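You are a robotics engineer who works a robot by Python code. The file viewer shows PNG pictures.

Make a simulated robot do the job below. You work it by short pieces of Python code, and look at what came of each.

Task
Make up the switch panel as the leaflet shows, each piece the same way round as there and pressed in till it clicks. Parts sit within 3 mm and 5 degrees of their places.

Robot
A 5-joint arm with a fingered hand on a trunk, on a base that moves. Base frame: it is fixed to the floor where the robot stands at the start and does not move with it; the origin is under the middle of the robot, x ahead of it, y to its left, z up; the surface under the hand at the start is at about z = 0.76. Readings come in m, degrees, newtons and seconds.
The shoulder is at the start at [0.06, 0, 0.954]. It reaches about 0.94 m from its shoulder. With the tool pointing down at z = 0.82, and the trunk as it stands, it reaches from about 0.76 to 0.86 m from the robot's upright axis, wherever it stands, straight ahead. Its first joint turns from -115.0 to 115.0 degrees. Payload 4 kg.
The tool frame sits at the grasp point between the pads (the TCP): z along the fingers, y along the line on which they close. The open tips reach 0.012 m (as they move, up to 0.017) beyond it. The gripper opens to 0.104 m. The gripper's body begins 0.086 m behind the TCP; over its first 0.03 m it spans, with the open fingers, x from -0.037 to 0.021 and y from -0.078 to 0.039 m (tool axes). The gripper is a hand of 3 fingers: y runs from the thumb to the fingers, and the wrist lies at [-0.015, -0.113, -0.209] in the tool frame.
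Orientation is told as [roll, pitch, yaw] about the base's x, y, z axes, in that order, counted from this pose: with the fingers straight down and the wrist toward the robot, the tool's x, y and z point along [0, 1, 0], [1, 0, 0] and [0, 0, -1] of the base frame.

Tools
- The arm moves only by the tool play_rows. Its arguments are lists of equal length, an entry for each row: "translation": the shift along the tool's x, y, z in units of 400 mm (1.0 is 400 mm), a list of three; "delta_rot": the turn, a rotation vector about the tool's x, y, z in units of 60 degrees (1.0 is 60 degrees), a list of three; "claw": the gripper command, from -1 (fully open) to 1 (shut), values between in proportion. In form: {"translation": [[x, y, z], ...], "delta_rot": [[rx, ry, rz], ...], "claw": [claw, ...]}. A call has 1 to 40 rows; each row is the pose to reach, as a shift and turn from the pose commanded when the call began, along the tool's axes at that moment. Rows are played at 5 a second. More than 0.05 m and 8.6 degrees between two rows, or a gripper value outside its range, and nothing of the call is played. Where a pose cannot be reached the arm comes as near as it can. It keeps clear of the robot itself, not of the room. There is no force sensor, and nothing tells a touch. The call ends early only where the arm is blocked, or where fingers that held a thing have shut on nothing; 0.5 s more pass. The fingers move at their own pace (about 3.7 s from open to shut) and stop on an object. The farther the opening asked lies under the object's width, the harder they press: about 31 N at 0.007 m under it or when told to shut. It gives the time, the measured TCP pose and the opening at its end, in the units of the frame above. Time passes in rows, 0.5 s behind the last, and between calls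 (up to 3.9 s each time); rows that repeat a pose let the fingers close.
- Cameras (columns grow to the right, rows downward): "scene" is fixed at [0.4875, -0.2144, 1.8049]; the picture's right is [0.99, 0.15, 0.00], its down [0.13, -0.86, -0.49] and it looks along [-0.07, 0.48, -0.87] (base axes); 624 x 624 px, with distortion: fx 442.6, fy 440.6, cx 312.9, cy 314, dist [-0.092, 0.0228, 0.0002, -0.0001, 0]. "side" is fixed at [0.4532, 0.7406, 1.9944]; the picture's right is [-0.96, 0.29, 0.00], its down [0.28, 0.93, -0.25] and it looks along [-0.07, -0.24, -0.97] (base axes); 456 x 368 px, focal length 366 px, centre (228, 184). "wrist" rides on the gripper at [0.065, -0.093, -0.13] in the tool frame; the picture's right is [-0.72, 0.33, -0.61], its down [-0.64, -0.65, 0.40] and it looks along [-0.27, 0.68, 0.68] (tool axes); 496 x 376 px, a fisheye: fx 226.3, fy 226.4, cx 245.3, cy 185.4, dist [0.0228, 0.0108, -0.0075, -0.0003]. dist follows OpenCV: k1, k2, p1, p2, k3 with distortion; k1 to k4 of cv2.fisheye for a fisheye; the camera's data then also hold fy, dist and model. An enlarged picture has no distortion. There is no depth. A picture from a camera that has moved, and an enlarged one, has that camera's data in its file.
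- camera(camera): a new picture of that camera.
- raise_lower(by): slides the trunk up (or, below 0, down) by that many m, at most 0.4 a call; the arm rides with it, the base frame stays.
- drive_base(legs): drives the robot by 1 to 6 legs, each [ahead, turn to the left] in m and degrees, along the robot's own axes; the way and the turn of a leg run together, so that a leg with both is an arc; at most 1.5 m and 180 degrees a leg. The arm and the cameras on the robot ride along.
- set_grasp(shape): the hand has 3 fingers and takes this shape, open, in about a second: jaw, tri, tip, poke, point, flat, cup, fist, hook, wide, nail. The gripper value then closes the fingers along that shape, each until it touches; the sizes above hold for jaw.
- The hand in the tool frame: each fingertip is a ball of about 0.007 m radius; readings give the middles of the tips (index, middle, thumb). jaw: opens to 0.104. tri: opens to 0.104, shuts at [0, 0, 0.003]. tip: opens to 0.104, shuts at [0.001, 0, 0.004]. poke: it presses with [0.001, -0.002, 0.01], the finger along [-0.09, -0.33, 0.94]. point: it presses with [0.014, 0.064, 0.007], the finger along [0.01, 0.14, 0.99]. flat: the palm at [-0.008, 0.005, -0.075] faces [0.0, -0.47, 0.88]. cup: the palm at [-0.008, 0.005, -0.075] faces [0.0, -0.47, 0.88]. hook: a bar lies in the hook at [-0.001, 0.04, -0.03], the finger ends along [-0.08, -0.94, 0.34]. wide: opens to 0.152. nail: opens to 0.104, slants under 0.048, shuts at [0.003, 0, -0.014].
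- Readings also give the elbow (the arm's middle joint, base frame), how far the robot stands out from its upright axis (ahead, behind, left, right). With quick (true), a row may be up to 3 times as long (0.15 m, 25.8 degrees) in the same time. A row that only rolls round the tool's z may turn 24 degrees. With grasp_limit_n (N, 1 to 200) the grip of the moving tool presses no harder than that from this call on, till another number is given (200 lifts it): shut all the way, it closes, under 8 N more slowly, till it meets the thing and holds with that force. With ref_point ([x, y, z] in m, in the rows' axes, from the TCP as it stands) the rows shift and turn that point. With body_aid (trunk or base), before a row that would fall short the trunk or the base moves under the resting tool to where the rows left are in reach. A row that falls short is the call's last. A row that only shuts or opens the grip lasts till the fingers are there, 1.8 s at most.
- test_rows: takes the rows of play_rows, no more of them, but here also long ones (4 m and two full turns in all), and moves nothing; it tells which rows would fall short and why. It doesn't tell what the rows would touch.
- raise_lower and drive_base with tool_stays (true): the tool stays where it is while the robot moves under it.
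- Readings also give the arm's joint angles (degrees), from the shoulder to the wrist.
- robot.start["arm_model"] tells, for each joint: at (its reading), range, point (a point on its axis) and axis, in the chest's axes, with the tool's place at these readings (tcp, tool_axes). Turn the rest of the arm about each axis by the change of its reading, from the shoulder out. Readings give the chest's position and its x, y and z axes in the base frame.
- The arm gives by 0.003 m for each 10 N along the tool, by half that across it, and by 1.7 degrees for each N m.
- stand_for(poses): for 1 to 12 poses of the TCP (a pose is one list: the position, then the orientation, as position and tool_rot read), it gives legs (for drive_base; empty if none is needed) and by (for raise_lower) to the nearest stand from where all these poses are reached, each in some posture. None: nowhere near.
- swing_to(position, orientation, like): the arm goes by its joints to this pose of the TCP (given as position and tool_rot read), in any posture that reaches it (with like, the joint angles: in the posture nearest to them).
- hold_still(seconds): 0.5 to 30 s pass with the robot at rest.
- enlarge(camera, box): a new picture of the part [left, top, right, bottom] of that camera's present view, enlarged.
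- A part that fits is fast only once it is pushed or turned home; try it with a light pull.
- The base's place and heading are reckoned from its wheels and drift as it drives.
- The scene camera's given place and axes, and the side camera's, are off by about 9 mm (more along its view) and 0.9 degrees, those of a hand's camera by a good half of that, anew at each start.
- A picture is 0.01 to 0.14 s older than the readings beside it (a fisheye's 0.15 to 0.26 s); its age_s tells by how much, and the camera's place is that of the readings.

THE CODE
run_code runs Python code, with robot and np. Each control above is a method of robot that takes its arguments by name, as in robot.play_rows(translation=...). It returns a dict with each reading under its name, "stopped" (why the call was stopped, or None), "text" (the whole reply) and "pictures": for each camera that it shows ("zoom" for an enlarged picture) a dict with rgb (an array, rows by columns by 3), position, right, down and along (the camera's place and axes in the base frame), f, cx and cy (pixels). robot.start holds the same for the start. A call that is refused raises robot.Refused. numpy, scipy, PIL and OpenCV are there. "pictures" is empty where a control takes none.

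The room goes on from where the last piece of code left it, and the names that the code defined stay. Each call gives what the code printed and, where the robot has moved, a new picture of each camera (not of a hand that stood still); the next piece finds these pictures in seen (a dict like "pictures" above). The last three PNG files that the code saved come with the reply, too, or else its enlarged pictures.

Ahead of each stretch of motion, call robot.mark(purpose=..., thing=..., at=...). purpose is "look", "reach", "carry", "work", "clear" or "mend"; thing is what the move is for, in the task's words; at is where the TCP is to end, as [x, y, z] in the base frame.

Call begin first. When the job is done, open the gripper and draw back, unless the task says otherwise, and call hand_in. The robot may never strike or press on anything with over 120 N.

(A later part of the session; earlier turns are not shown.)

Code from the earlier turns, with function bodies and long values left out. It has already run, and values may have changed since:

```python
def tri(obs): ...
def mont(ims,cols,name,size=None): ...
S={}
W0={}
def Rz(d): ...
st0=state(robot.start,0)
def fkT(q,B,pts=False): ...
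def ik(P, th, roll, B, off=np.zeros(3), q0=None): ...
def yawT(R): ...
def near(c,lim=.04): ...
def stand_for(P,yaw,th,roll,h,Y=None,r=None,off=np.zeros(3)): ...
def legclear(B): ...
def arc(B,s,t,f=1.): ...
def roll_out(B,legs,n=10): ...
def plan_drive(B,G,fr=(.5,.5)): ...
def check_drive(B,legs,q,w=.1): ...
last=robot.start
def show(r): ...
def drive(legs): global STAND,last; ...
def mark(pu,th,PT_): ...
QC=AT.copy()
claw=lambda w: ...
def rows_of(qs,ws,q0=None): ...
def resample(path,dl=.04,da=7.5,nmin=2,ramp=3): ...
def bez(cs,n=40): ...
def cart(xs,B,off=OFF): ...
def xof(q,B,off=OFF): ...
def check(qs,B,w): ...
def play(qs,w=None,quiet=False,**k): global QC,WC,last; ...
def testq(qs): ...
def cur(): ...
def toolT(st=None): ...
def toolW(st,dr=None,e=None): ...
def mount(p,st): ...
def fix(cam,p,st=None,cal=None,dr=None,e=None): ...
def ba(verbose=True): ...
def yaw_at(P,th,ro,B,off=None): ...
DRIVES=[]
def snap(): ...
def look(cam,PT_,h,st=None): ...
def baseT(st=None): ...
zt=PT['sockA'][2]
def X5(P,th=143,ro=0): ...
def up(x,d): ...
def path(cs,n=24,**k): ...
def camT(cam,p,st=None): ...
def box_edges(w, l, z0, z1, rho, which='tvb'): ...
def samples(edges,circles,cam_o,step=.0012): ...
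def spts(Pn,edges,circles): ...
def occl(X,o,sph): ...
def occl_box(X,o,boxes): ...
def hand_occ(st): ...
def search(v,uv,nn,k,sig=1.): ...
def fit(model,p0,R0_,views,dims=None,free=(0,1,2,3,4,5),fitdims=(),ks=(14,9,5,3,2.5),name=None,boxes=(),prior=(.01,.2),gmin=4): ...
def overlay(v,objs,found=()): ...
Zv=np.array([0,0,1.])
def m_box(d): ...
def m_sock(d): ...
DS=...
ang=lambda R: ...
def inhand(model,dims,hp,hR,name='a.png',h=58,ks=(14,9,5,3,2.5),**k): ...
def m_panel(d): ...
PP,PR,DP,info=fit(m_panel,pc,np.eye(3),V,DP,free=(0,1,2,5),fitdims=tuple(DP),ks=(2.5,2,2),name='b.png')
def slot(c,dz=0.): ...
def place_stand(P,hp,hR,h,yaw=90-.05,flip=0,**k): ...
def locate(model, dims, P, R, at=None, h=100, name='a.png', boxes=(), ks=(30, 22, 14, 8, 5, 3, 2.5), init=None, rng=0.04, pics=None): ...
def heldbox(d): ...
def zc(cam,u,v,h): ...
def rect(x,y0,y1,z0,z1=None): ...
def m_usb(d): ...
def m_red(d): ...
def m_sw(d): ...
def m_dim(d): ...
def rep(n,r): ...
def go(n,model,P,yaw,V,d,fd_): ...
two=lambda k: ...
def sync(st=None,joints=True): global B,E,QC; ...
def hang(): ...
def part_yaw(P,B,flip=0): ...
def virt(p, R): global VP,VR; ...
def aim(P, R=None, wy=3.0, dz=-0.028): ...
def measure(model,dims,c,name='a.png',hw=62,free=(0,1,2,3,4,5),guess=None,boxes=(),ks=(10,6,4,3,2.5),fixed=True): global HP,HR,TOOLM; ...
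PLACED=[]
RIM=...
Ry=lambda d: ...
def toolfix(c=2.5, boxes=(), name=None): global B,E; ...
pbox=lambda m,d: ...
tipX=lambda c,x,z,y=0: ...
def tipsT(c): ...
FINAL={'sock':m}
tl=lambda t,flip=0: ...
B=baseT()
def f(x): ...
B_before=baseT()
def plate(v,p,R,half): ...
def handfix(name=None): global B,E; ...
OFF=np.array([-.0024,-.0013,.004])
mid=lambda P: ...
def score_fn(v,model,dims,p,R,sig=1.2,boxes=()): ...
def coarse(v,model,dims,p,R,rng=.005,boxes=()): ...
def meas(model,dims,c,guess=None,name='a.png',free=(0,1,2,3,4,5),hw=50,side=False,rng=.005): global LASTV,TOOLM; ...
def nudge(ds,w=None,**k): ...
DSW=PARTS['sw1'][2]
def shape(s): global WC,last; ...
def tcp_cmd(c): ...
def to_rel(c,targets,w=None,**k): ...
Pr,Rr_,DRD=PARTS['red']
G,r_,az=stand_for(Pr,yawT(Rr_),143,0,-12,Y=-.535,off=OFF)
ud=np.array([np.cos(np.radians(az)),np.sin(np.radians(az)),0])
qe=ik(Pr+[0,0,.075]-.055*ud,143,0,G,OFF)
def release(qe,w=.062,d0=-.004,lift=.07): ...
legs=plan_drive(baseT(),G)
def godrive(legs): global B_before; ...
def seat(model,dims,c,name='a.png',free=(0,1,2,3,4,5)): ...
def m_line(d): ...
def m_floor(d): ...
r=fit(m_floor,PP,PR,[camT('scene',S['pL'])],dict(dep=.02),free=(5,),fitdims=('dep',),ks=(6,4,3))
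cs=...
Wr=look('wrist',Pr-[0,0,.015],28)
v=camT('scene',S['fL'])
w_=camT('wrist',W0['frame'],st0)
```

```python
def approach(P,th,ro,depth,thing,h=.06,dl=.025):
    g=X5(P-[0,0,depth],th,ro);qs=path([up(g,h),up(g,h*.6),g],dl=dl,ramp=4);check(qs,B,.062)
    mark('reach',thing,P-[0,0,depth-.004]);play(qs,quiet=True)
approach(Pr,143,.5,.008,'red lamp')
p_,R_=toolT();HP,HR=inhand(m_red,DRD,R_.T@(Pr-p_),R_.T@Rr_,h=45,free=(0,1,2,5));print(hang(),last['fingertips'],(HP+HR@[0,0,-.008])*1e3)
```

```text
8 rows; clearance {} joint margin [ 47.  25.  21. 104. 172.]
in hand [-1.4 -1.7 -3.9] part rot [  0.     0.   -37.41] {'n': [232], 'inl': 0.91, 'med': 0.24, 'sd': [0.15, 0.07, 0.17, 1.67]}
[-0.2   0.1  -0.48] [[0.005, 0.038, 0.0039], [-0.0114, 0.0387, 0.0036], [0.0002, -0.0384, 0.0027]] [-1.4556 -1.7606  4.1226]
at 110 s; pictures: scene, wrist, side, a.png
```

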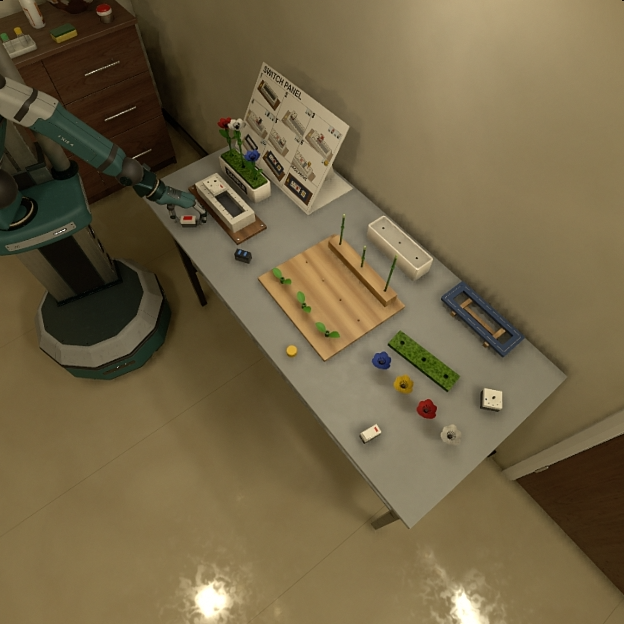

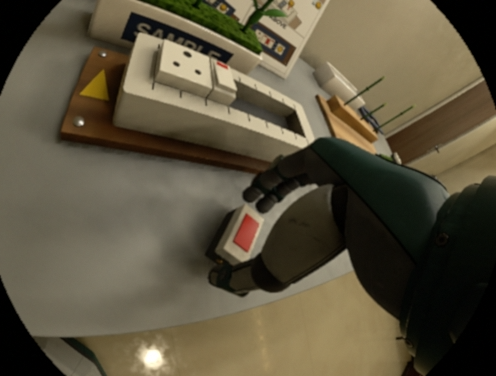

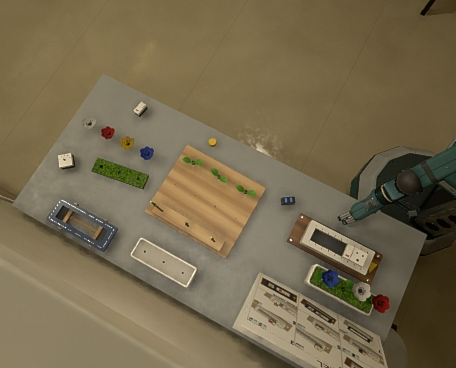

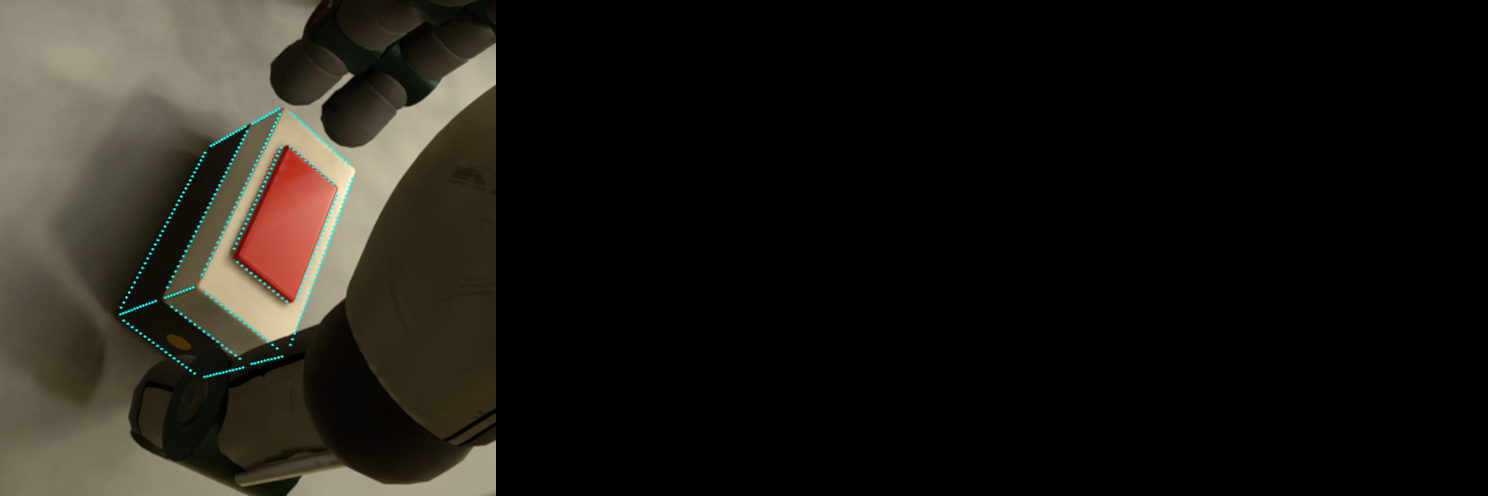

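```python
def m_red(d): return m_box(d)+[e for e in box_edges(d['rw'],d['rl'],0,d['rh'],.0005,'t')]+box_edges(d['rw'],d['rl'],0,d['rh'],.0002,'b'),[]
st=snap();p_,R_=toolT(st);vw=dict(camT('wrist',look('wrist',Pr-[0,0,.01],45,st),st),occ=hand_occ(st));dd=Pr-(p_+R_@HP);vw['position']=vw['position']+dd;vw['occ']=(vw['occ'][0]+dd,vw['occ'][1])
r=fit(m_red,Pr,Rr_,two('red')+[vw],dict(DRD,rw=.0155,rl=.028,rh=.0016),free=(0,1,2,5),fitdims=('rw','rl','rh'),ks=(3,2.5,2));print(r[2],r[3]);DRD=r[2]
def grip(force=20,depth=.008,x=-.0026,y=-.001):
    c=HP+HR@[0,0,-depth];d=fkT(QC,B)[1]@np.array([c[0]-x,c[1]-y,0])*1e3
    if np.linalg.norm(d)>.5: nudge([tuple(d),tuple(d)],0,grasp_limit_n=force)
    else: play([QC],0,quiet=True,grasp_limit_n=force);print(last['gripper_width'],last['fingertips'])
grip()
HP,HR=inhand(m_red,DRD,HP,HR,h=45);print(hang())
```

```text
{'w': np.float64(0.022221113093304455), 'l': np.float64(0.04474653112287227), 'hc': np.float64(0.012249656484379878), 'h': 0.0285, 'rho': np.float64(0.0010951963933641092), 'rb': 0.0003, 'dw': 0.0, 'dl': np.float64(0.00013780862424219516), 'rw': np.float64(0.014409589599450406), 'rl': np.float64(0.027487214252891082), 'rh': np.float64(0.001936245856714424)} {'n': [332, 122, 270], 'inl': 0.99, 'med': 0.28, 'sd': [0.02, 0.02, 0.03, 1.43, 0.08, 0.08, 0.07]}
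t 110.7 w 0.0453 z 0.788 [[0.0057, 0.0292, 0.0039], [-0.0104, 0.0282, 0.0039], [0.0003, -0.0312, 0.0027]]
in hand [-1.5 -0.4 -3.4] part rot [  0.02   0.72 -37.44] {'n': [255], 'inl': 0.97, 'med': 0.18, 'sd': [0.16, 0.07, 0.2, 3.44, 3.74, 2.23]}
[ 0.52  0.07 -0.51]
at 111 s; pictures: scene, wrist, side, a.png
```

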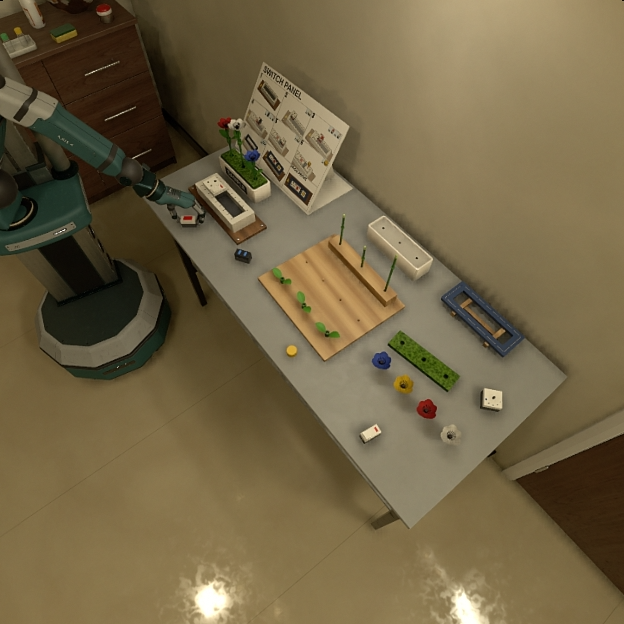

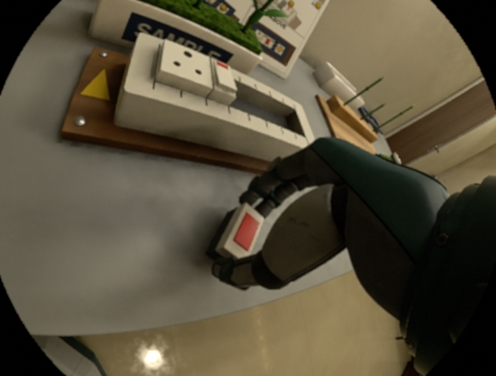

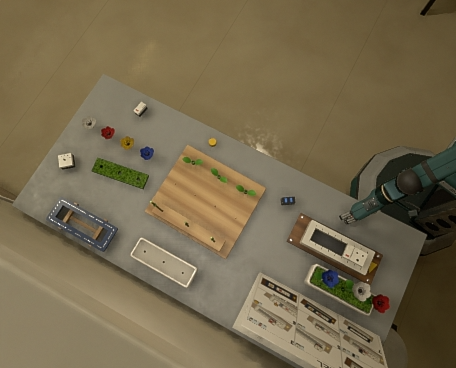

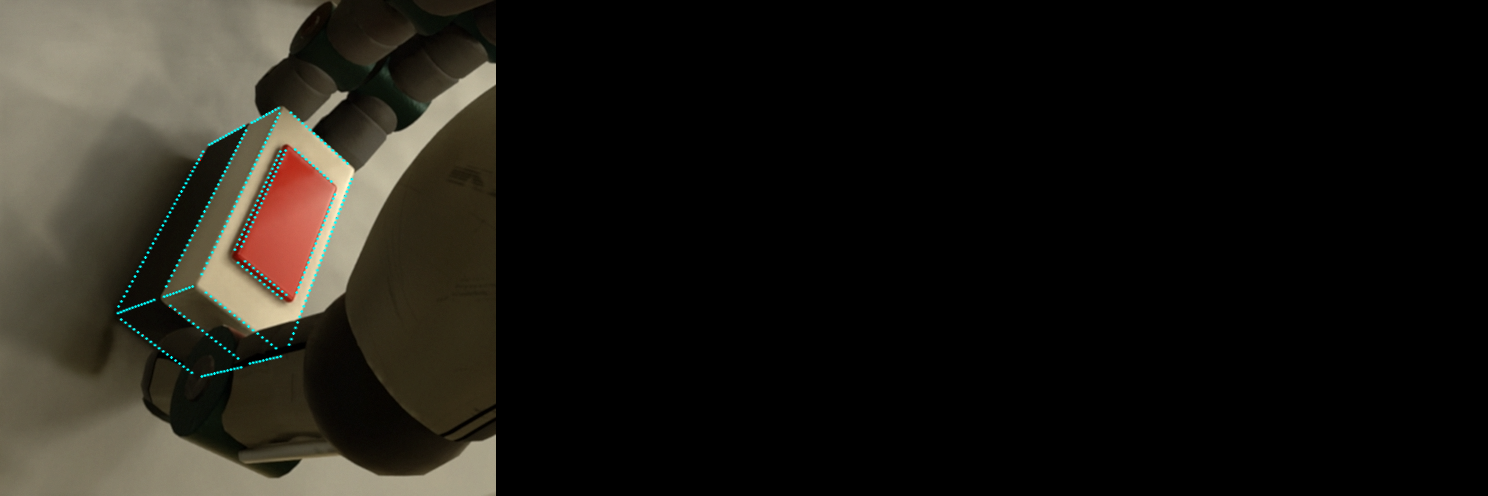

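```python
def lift_to(qe,thing,c,lift=.08,dl=.035,wait=0):
    x0=xof(QC,B,OFF);qs=[QC]*wait+resample(cart(np.linspace(x0,up(x0,.015),4),B,OFF)[:-1]+list(bez(cart([up(x0,.015),up(x0,lift)],B,OFF)+[qe])),dl=dl,ramp=4);check(qs,B,.045)
    print('tcp Y range',np.array([fkT(q,B)[0] for q in qs])[[0,len(qs)//2,-1]].round(3).tolist())
    mark('carry',thing,slot(c,.02));play(qs,quiet=True)
G=place_stand(slot(3.5),HP,HR,12,Y=-.535)[0];print(G)
# keep the lamp over the table all the way: lift it where it is, the arm turns on at the panel
x0=xof(QC,B,OFF);qe=cart([x0+[-.045,.045,.082,0,0]],B,OFF)[0]
lift_to(qe,'red lamp',3.5,wait=4)
HP,HR=inhand(m_red,DRD,HP,HR,h=45);print(hang(),last['gripper_width'])
sync();G=place_stand(slot(3.5),HP,HR,12,Y=-.535)[0];legs=plan_drive(B,G);check_drive(B,legs,QC,.045);print([fkT(QC,b)[0].round(2).tolist() for b in roll_out(B,legs,2)])
```

```text
[-0.063 -0.535 12.   ]
11 rows; clearance {} joint margin [ 40.  32.  26. 101. 172.]
tcp Y range [[-0.017, -0.123, 0.787], [-0.016, -0.123, 0.809], [-0.062, -0.079, 0.869]]
in hand [-1.8 -0.9 -3.9] part rot [  0.8    0.67 -29.94] {'n': [242], 'inl': 0.95, 'med': 0.23, 'sd': [0.12, 0.08, 0.15, 3.63, 2.96, 1.96]}
[ 0.37 -0.89  0.28] 0.0374
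legs [[0.1532, 12.33], [0.1532, 11.31]] end [-0.0687 -0.535  11.9936] leg clr 0.082 Y -0.552 -0.535 tcpY max 0.01 {'flowers': 0.028, 'planter': 0.045}
[[-0.06, -0.08, 0.87], [-0.04, -0.06, 0.87], [-0.01, -0.04, 0.87], [0.01, -0.02, 0.87], [0.03, 0.01, 0.87]]
at 113 s; pictures: scene, wrist, side, a.png
```

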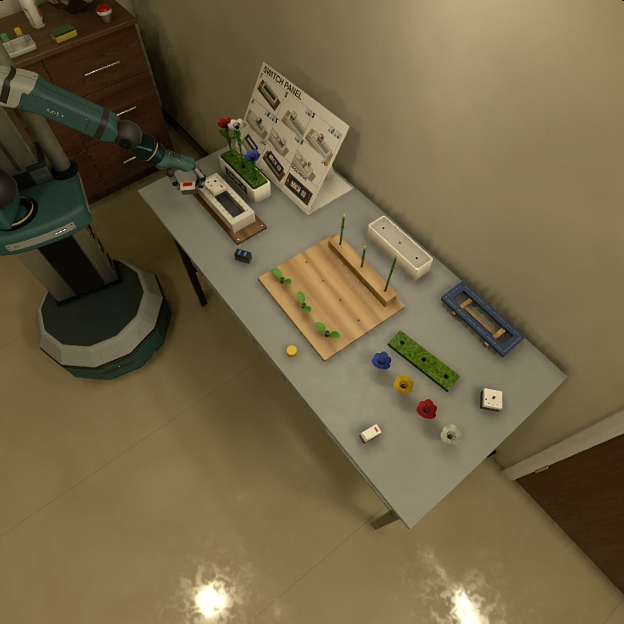

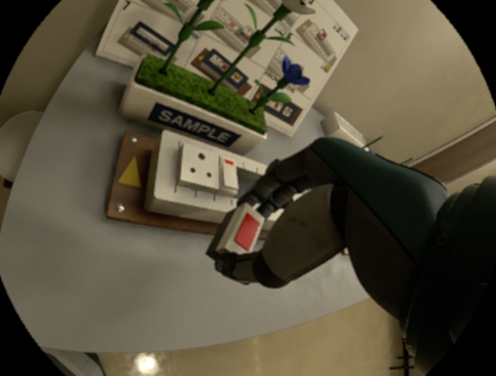

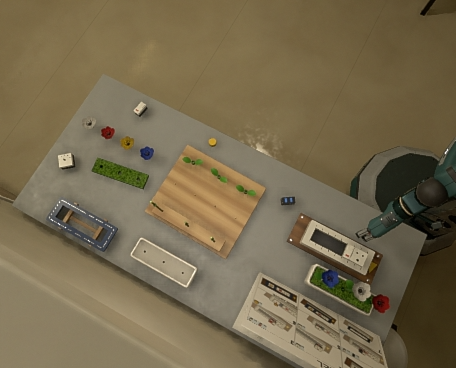

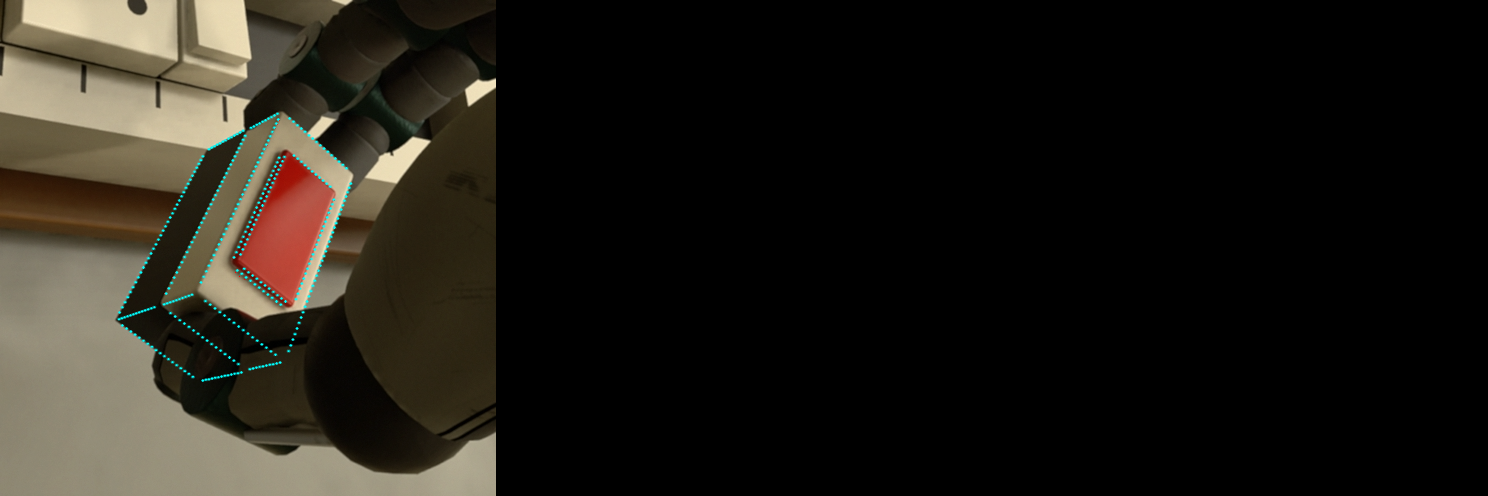

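```python
legs=[[round(legs[0][0]+legs[1][0]+.003,4),round(legs[0][1]+legs[1][1],2)]];godrive(legs)
DRD['h']=.0285
def at_panel(model,dims,c,h=45):
    global HP,HR
    locate(m_panel,DP,PP,PR,at=slot(3.5),h=95,boxes=heldbox(dict(dims,h=.032))+PLACED,name=None,rng=.025)
    HP,HR=inhand(model,dims,HP,HR,h=h,name='b.png',ks=(8,5,3,2.5));sync();print(hang(),last['gripper_width'],'yaw there',part_yaw(slot(c,.03),B))
at_panel(m_red,DRD,3.5)
```

```text
{'stopped': None, 'time_s': 115.6, 'position': [0.0878, 0.722, 0.8689], 'tool_rot': [0.2, 0.1, 40.9], 'gripper_width': 0.0374, 'fingertips': [[0.0059, 0.0249, 0.0045], [-0.0111, 0.0253, 0.0041], [0.0004, -0.0276, 0.0039]], 'joint angles': [-71.8, 14.7, 0.0, 114.5, 0.0, 13.9, 0.6], 'robot x, y, heading': [-0.3513, 0.3855, -30.7], 'chest position': [-0.3543, 0.3898, 0.9543]}
base T [-0.0618 -0.5354 11.5576]
seen off by [6.3 0.6 0.2] 0.36 {'n': [441], 'inl': 0.95, 'med': 0.2, 'sd': [0.04, 0.06, 0.11, 0.74]}
base T [-0.0716 -0.5356 11.1947]
in hand [-1.9 -0.7 -3.6] part rot [ 0.93  0.5  -7.11] {'n': [244], 'inl': 0.96, 'med': 0.22, 'sd': [0.1, 0.11, 0.15, 3.93, 2.04, 2.01]}
[ 0.3  -1.03  0.28] 0.0374 yaw there 89.56110628240951
at 116 s; pictures: scene, wrist, side, b.png
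```

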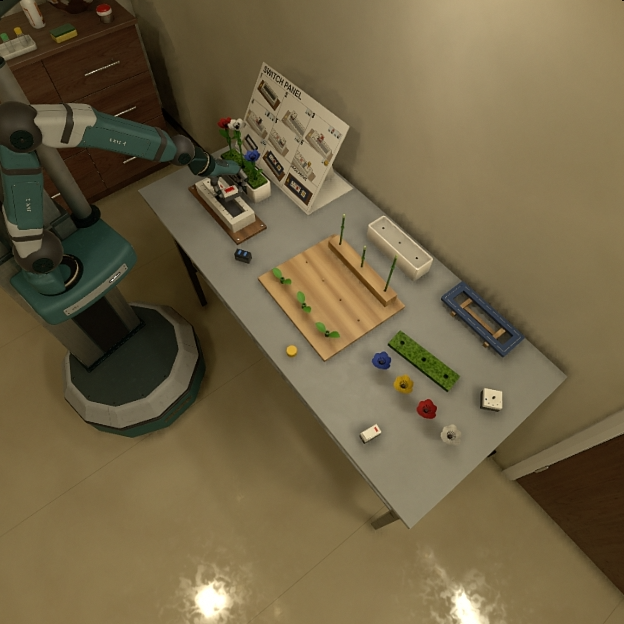

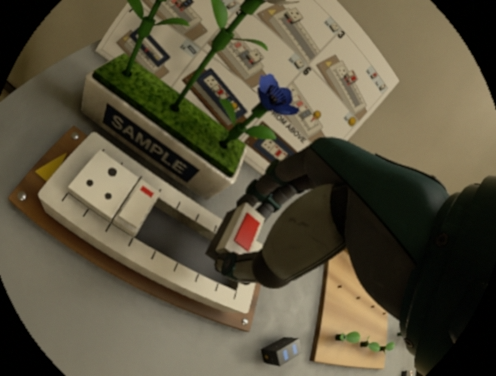

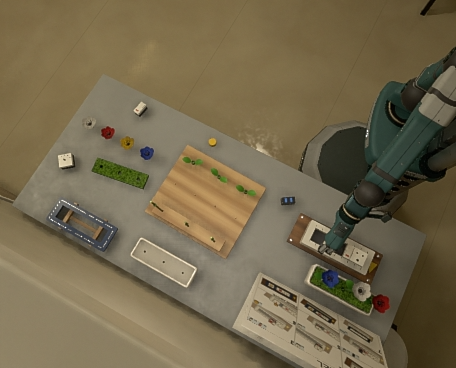

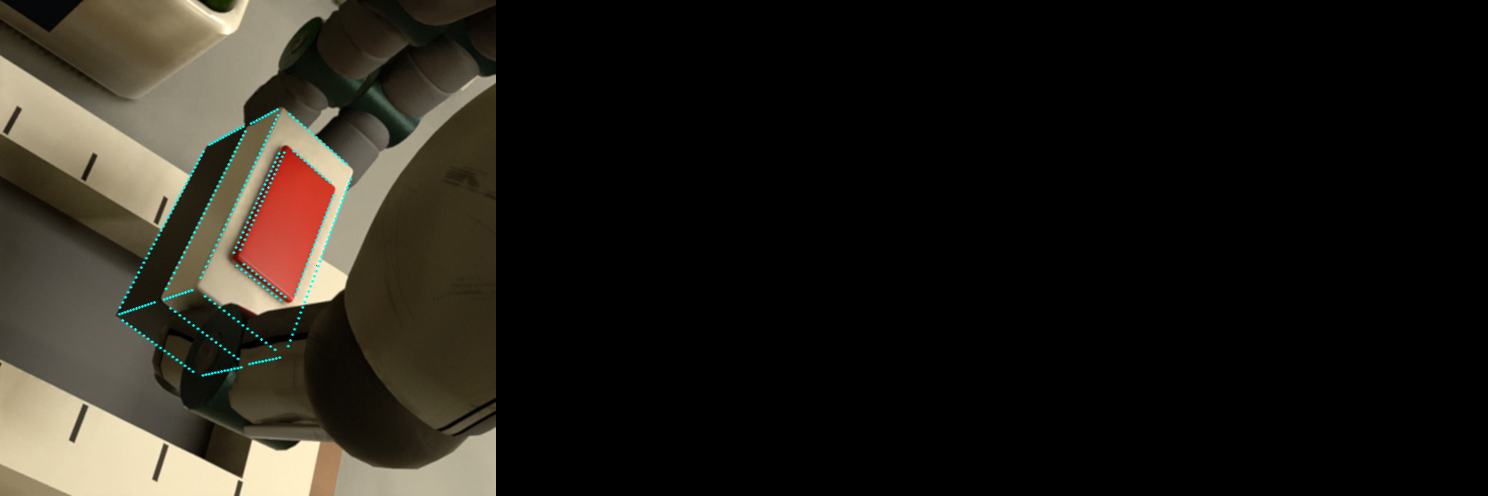

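```python
def hover(c,dx=.0015,z=.050,yaw=-.3,wy=2):
    p_,R_=toolT();virt(p_+R_@HP,R_@HR)
    q=aim(slot(c,z)+[dx,0,0],R=PR@Rz(yaw),wy=wy);g=xof(q,B,OFF);x0=xof(QC,B,OFF);qs=path([up(g,x0[2]-g[2]),g],dl=.022,ramp=4);check(qs,B,.045);play(qs+[qs[-1]],quiet=True)
hover(3.5);m=meas(m_red,DRD,3.5)
```

```text
left over (tilt x, tilt y, yaw) [-0.   -0.2  -0.03]
6 rows; clearance {'flowers': 0.029} joint margin [ 34.  32.  31. 101. 171.]
top [ 2.1  -0.05 49.23] low [ 2.55 -0.58] rot [-1.07 -0.96 -1.31] [288, 244] 0.94 0.32 | tcp [ 0.4  0.6 45.9] lag [ 1.4 -1.2 -0.1] in hand [-1.7 -0.7 -3.3]
at 118 s; pictures: scene, wrist, side, a.png
```

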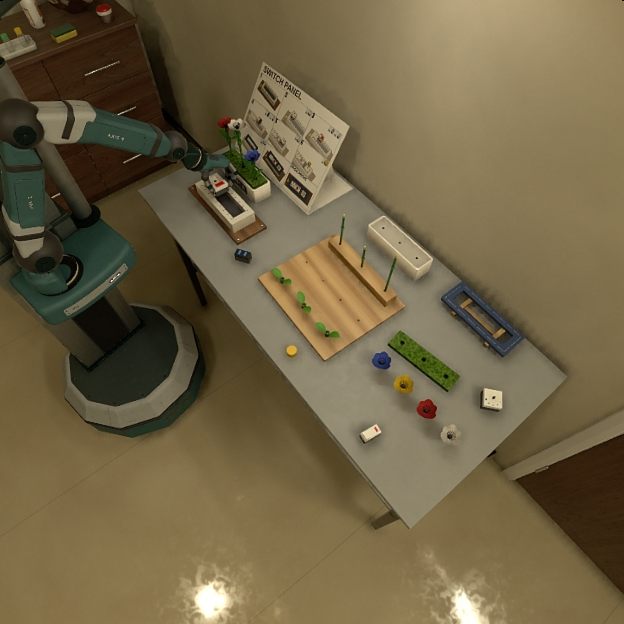

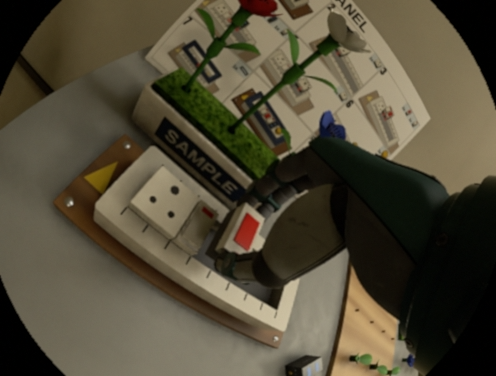

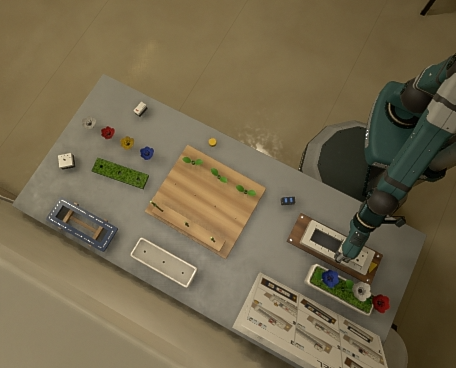

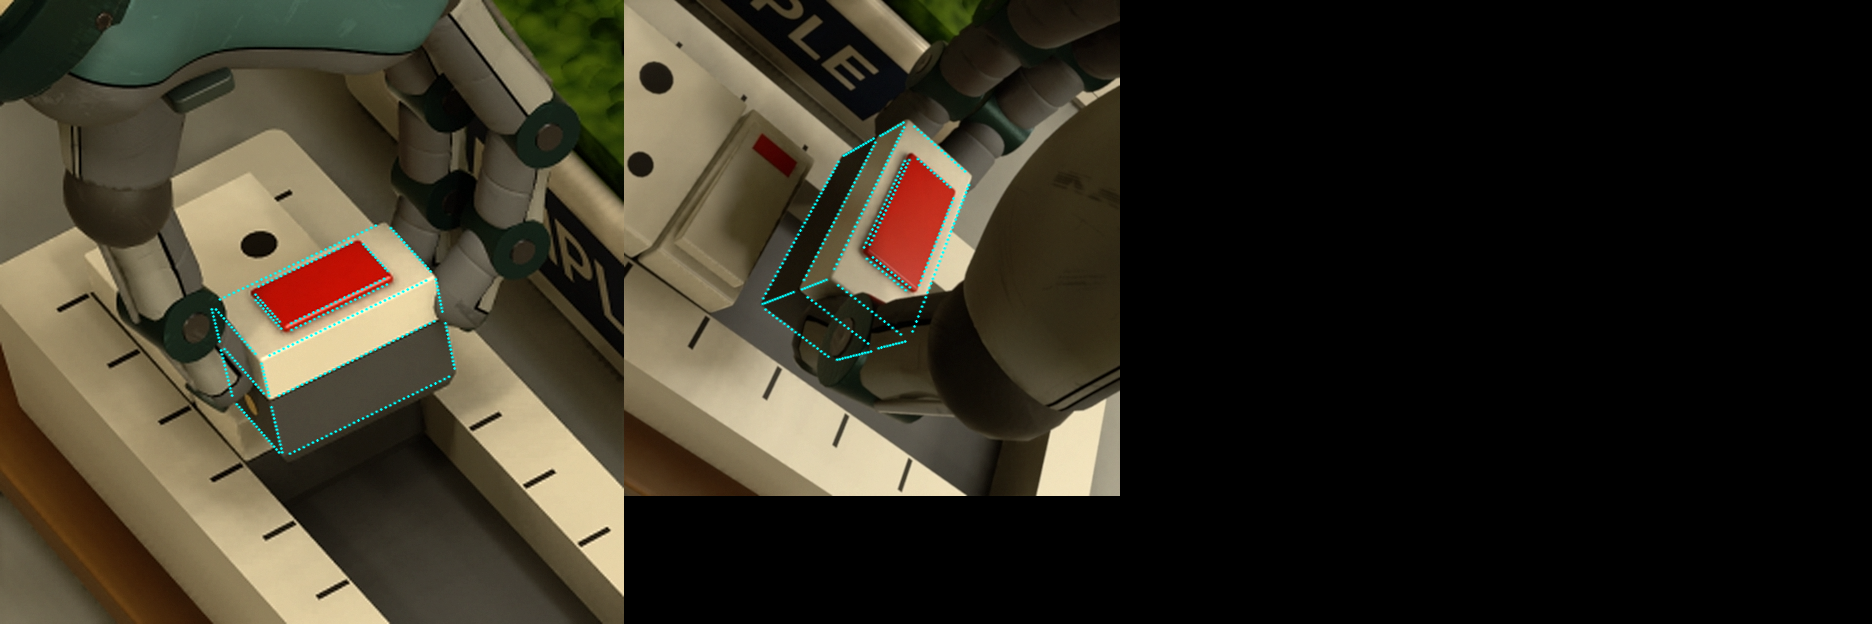

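```python
def insert(m,c,dx0=.0013,dx1=0.,yaw=-.4,wy=1.3,tcp_end=14.):
    virt(*m);q=aim(slot(c,.050)+[dx1,0,0],R=PR@Rz(yaw),wy=wy);g=xof(q,B,OFF)
    zend=tcp_end+(m[0][2]-TOOLM[0][2])*1e3-1.
    zs=[48.5,46,43,40,37.5,35.5,33.5,31]+list(np.linspace(28,zend+1,4))+[zend];fx=[1,1,1,.8,.3,0]+[0]*7
    mark('work',THING,slot(c,.014));play(cart([g+np.array([(dx0-dx1)*f,0,(z-50)*1e-3,0,0]) for z,f in zip(zs,fx)],B,OFF),quiet=True);return slot(c,zend*1e-3+.0015),PR
THING='red lamp';gs=insert(m,3.5);m=meas(m_red,DRD,3.5,gs)
```

```text
left over (tilt x, tilt y, yaw) [-0.   -1.1  -0.44]
top [ 0.25 -0.14 20.14] low [ 0.83 -0.14] rot [ 0.02 -1.17 -0.91] [269, 163] 0.93 0.29 | tcp [-1.5  0.8 16.6] lag [ 2.  -1.1  3.5] in hand [-1.8 -0.9 -3.5]
at 121 s; pictures: scene, wrist, side, a.png
```

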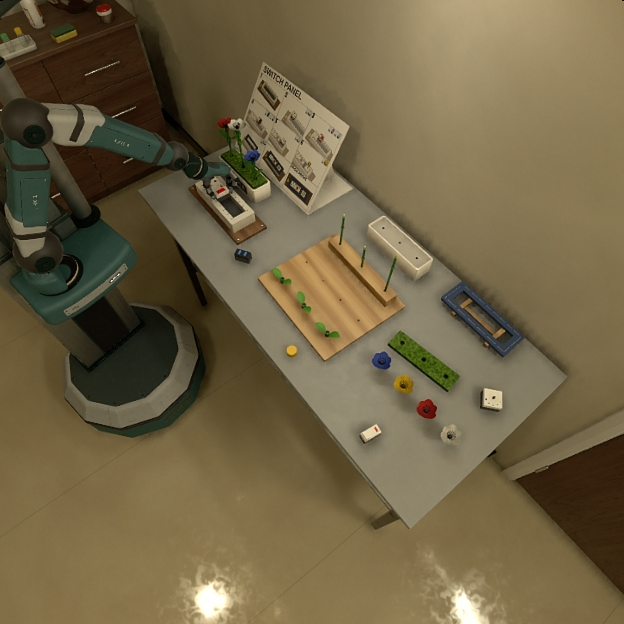

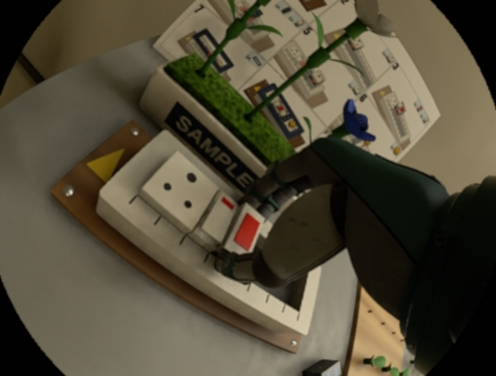

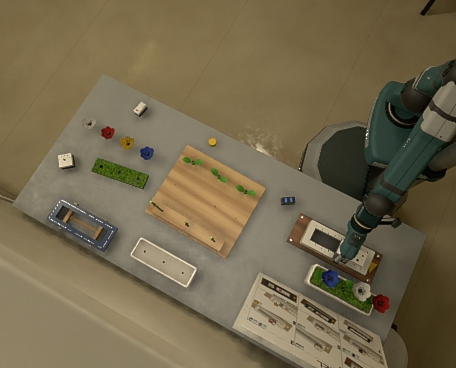

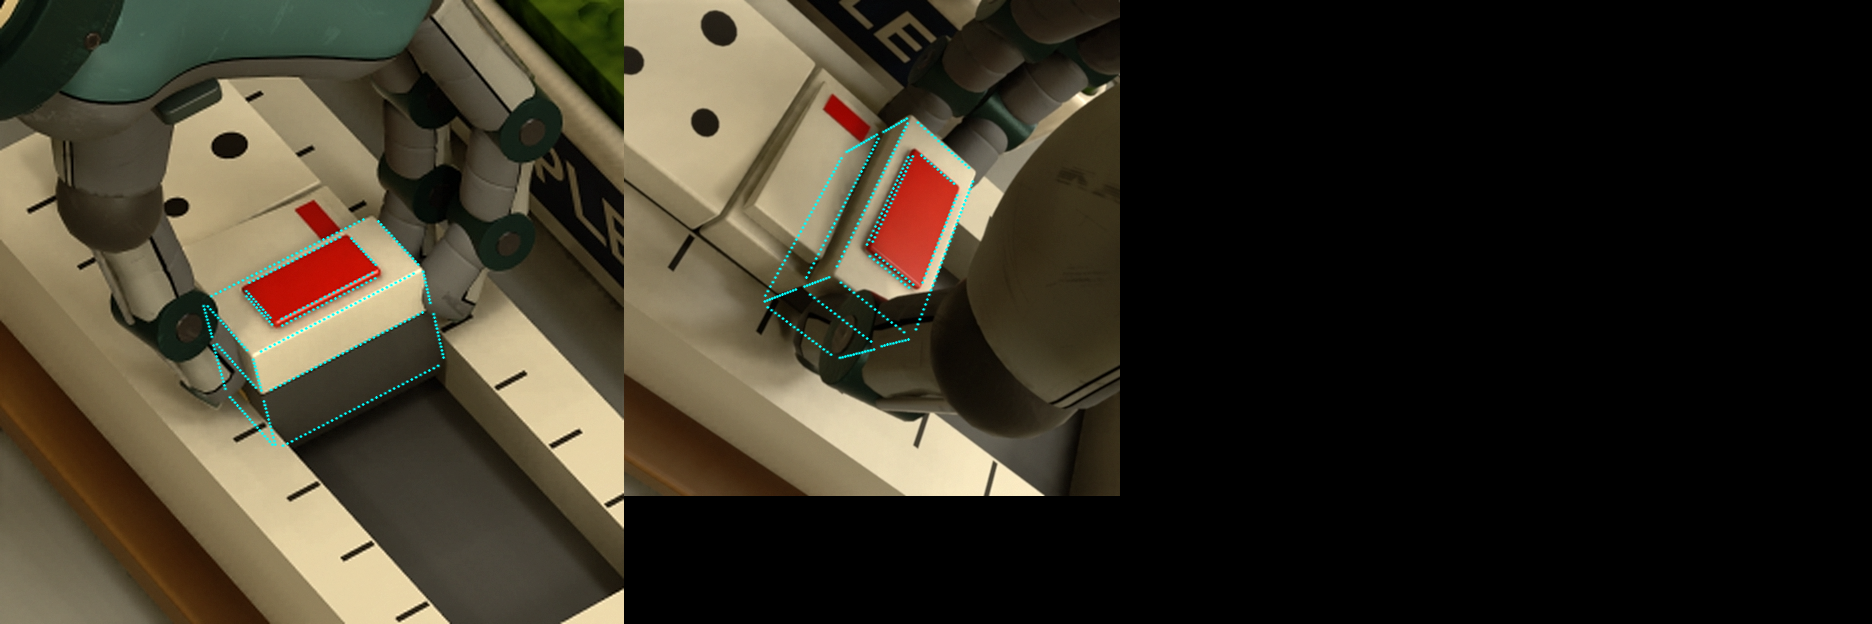

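```python
def slip_up(model,dims,c,m,over=4.6):
    lag=(TOOLM[0]-fkT(QC,B)[0])[2]*1e3;a=max(lag-1.,0)
    nudge([(0,0,a/3),(0,0,2*a/3),(0,0,a)],0,grasp_limit_n=1.5)
    m=meas(model,dims,c,m,rng=.003)
    d=(m[0][2]-fkT(QC,B)[0][2])*1e3+over
    nudge([(0,0,d*f) for f in(.2,.4,.6,.8,.95,1,1)])
    return meas(model,dims,c,m,rng=.005)
m=slip_up(m_red,DRD,3.5,m)
```

```text
t 121.9 w 0.0379 z 0.8244 [[0.0055, 0.026, 0.0048], [-0.0111, 0.0253, 0.0041], [-0.0006, -0.0298, 0.0027]]
top [ 0.33 -0.08 19.35] low [ 0.46 -0.16] rot [-0.17 -0.27 -0.8 ] [263, 178] 1.0 0.25 | tcp [-1.3  1.2 15.8] lag [ 2.3 -0.7  0.2] in hand [-1.7 -1.3 -3.5]
t 123.6 w 0.0398 z 0.8329 [[0.0063, 0.0266, 0.0042], [-0.0111, 0.0253, 0.0041], [-0.0004, -0.0303, 0.0029]]
top [ 1.05 -1.02 19.9 ] low [ 0.3  -0.14] rot [ 1.8   1.56 -0.31] [272, 161] 0.98 0.23 | tcp [-1.3  0.3 24.1] lag [ 2.3 -1.6  0.2] in hand [-2.4 -1.3  4.3]
at 124 s; pictures: scene, wrist, side, a.png
```

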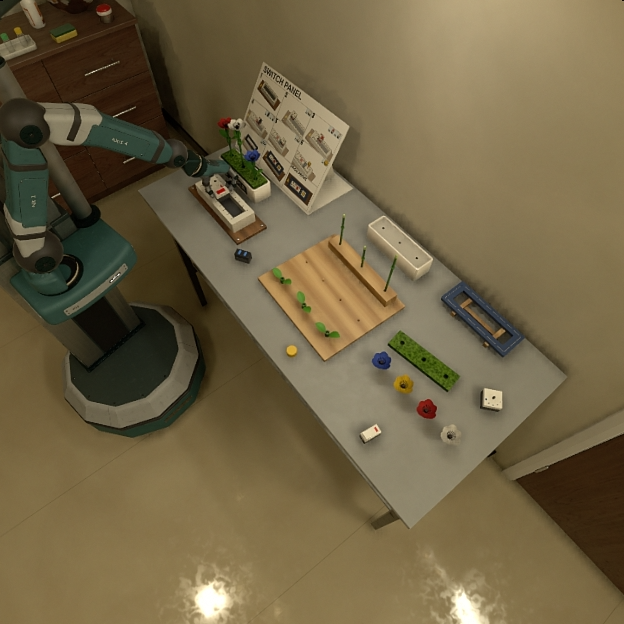

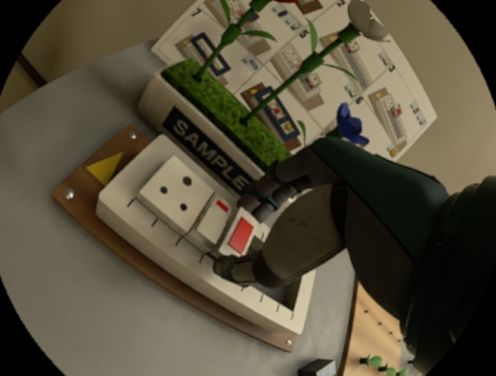

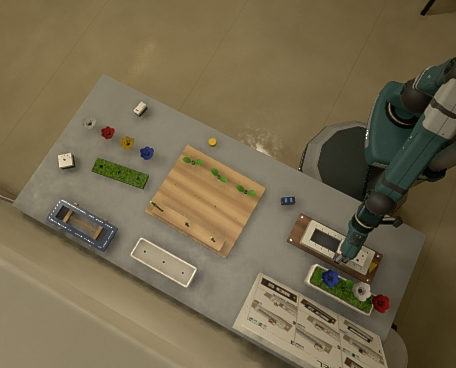

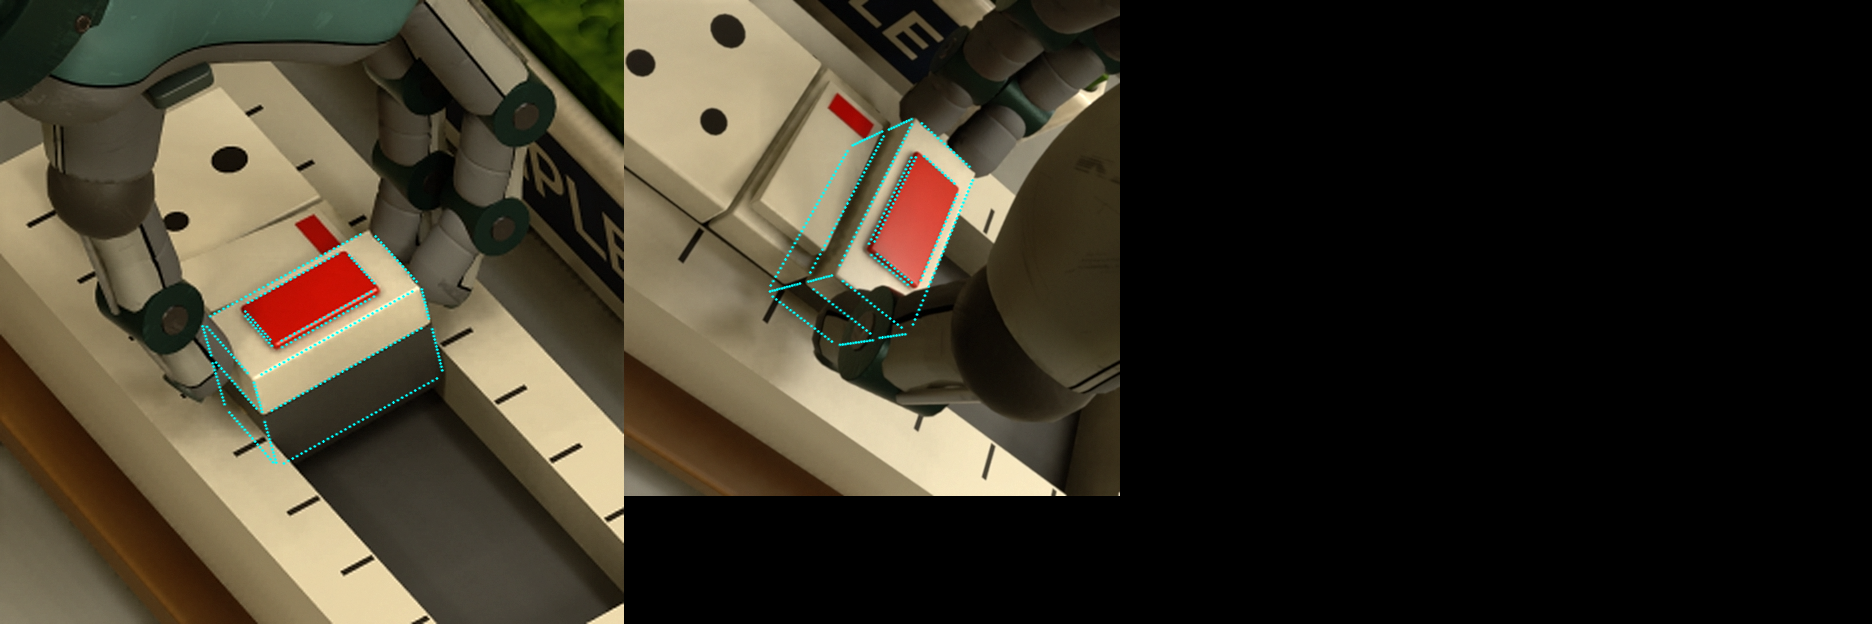

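```python
nudge([(-.3,.4,-.9),(-.6,.7,-1.7)])
nudge([(0,0,-d) for d in(.5,1,2,4,6,8,10,12,13.5,14.5,14.7)],0,grasp_limit_n=25)
m=meas(m_red,DRD,3.5,(slot(3.5,.0125),PR),rng=.004)
```

```text
t 124.3 w 0.0397 z 0.8324 [[0.0068, 0.0246, 0.0033], [-0.0111, 0.0253, 0.0041], [-0.0004, -0.0303, 0.0029]]
t 126.5 w 0.0358 z 0.8231 [[0.0054, 0.0244, 0.0041], [-0.0107, 0.025, 0.0035], [0.0, -0.0288, 0.0028]]
top [ 0.45 -0.51 12.47] low [ 0.23 -0.01] rot [ 1.03  0.47 -1.18] [248, 135] 0.99 0.17 | tcp [-1.7  1.  14.5] lag [ 2.5 -1.6  7. ] in hand [-2.1 -1.5  2.1]
at 127 s; pictures: scene, wrist, side, a.png
```

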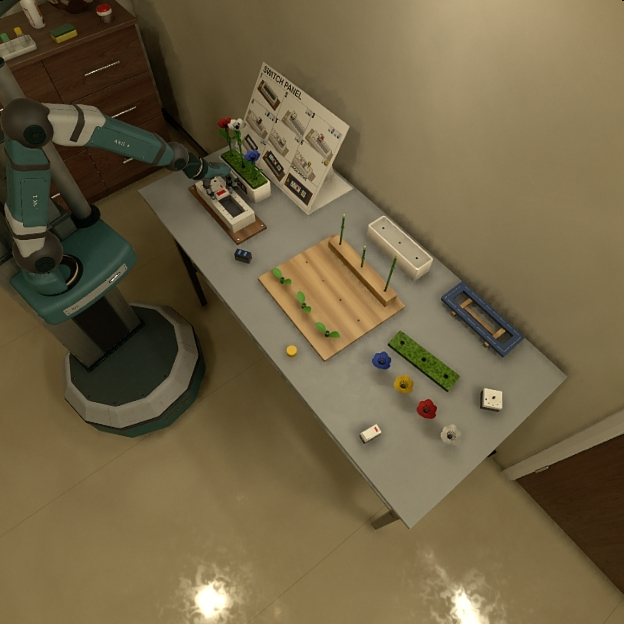

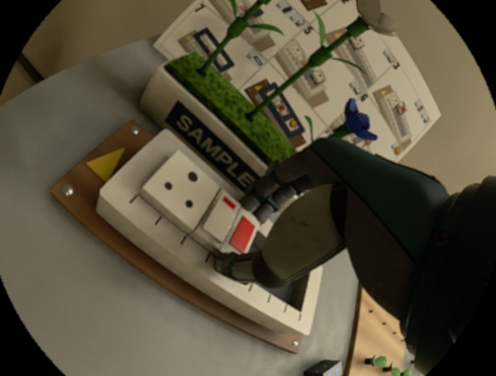

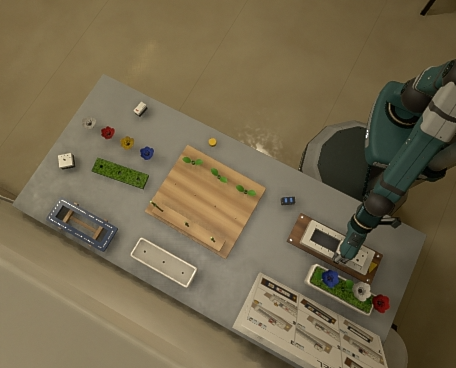

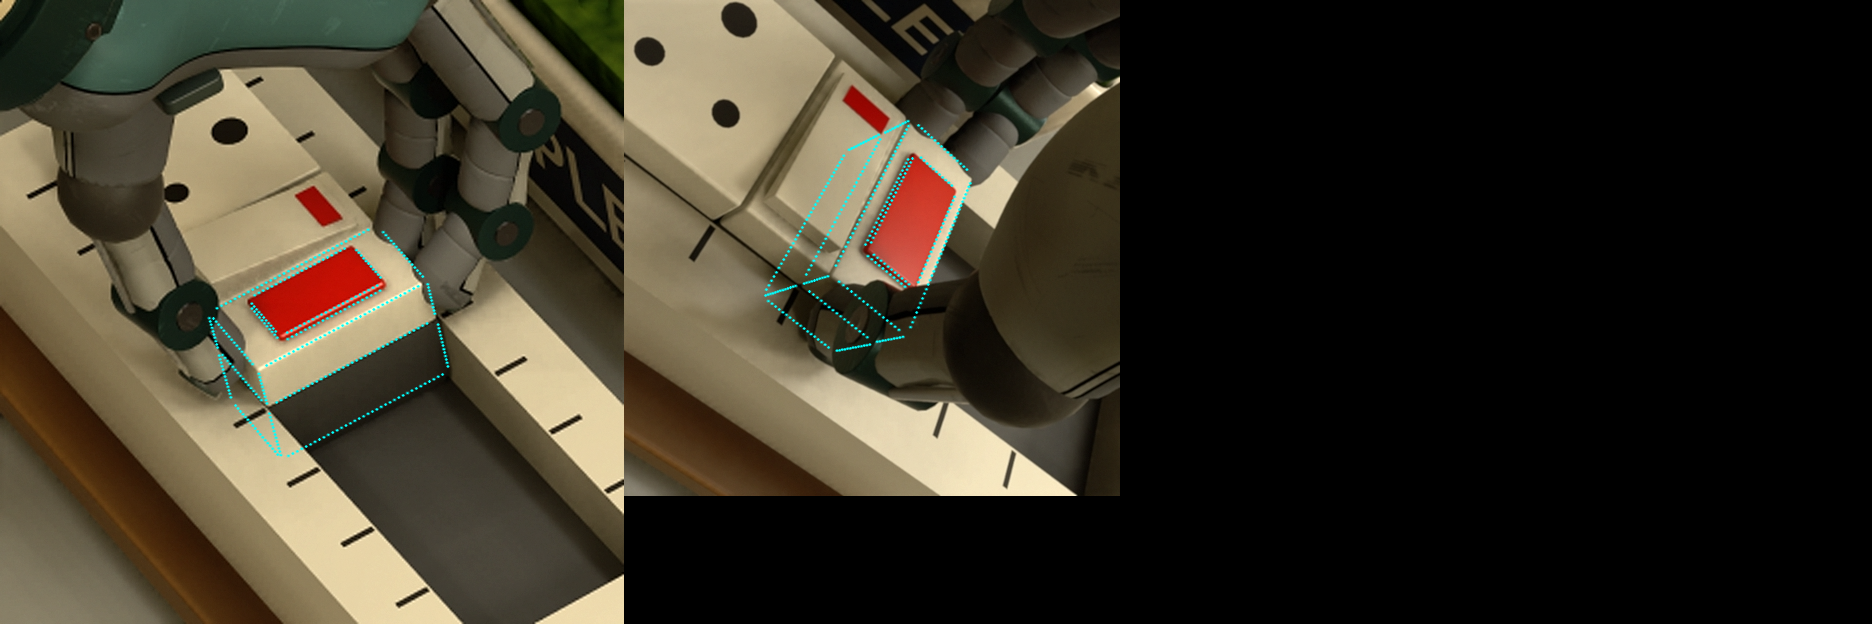

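```python
def nudge5(ds,w=None,**k):
    x0=xof(QC,B,OFF);play(cart([x0+np.array(d)*[1e-3,1e-3,1e-3,1,1] for d in ds],B,OFF),w,quiet=True,**k);print('t',last['time_s'],'w',last['gripper_width'],last['fingertips'])
nudge5([(0,.3,-1,.5,0),(0,.6,-2,1,0),(0,.8,-3,1.5,0),(0,.8,-3.3,1.5,0)])
m=meas(m_red,DRD,3.5,m,rng=.002)
```

```text
t 127.4 w 0.0358 [[0.0054, 0.0244, 0.0041], [-0.0108, 0.0241, 0.0032], [0.0001, -0.0296, 0.0019]]
top [ 0.46 -0.12 12.08] low [ 0.09 -0.02] rot [ 0.18  0.75 -1.05] [247, 124] 0.92 0.2 | tcp [-1.8  2.1 13.8] lag [ 2.4 -1.4  9.6] in hand [-2.2 -2.1  1.8]
at 127 s; pictures: scene, wrist, side, a.png
```

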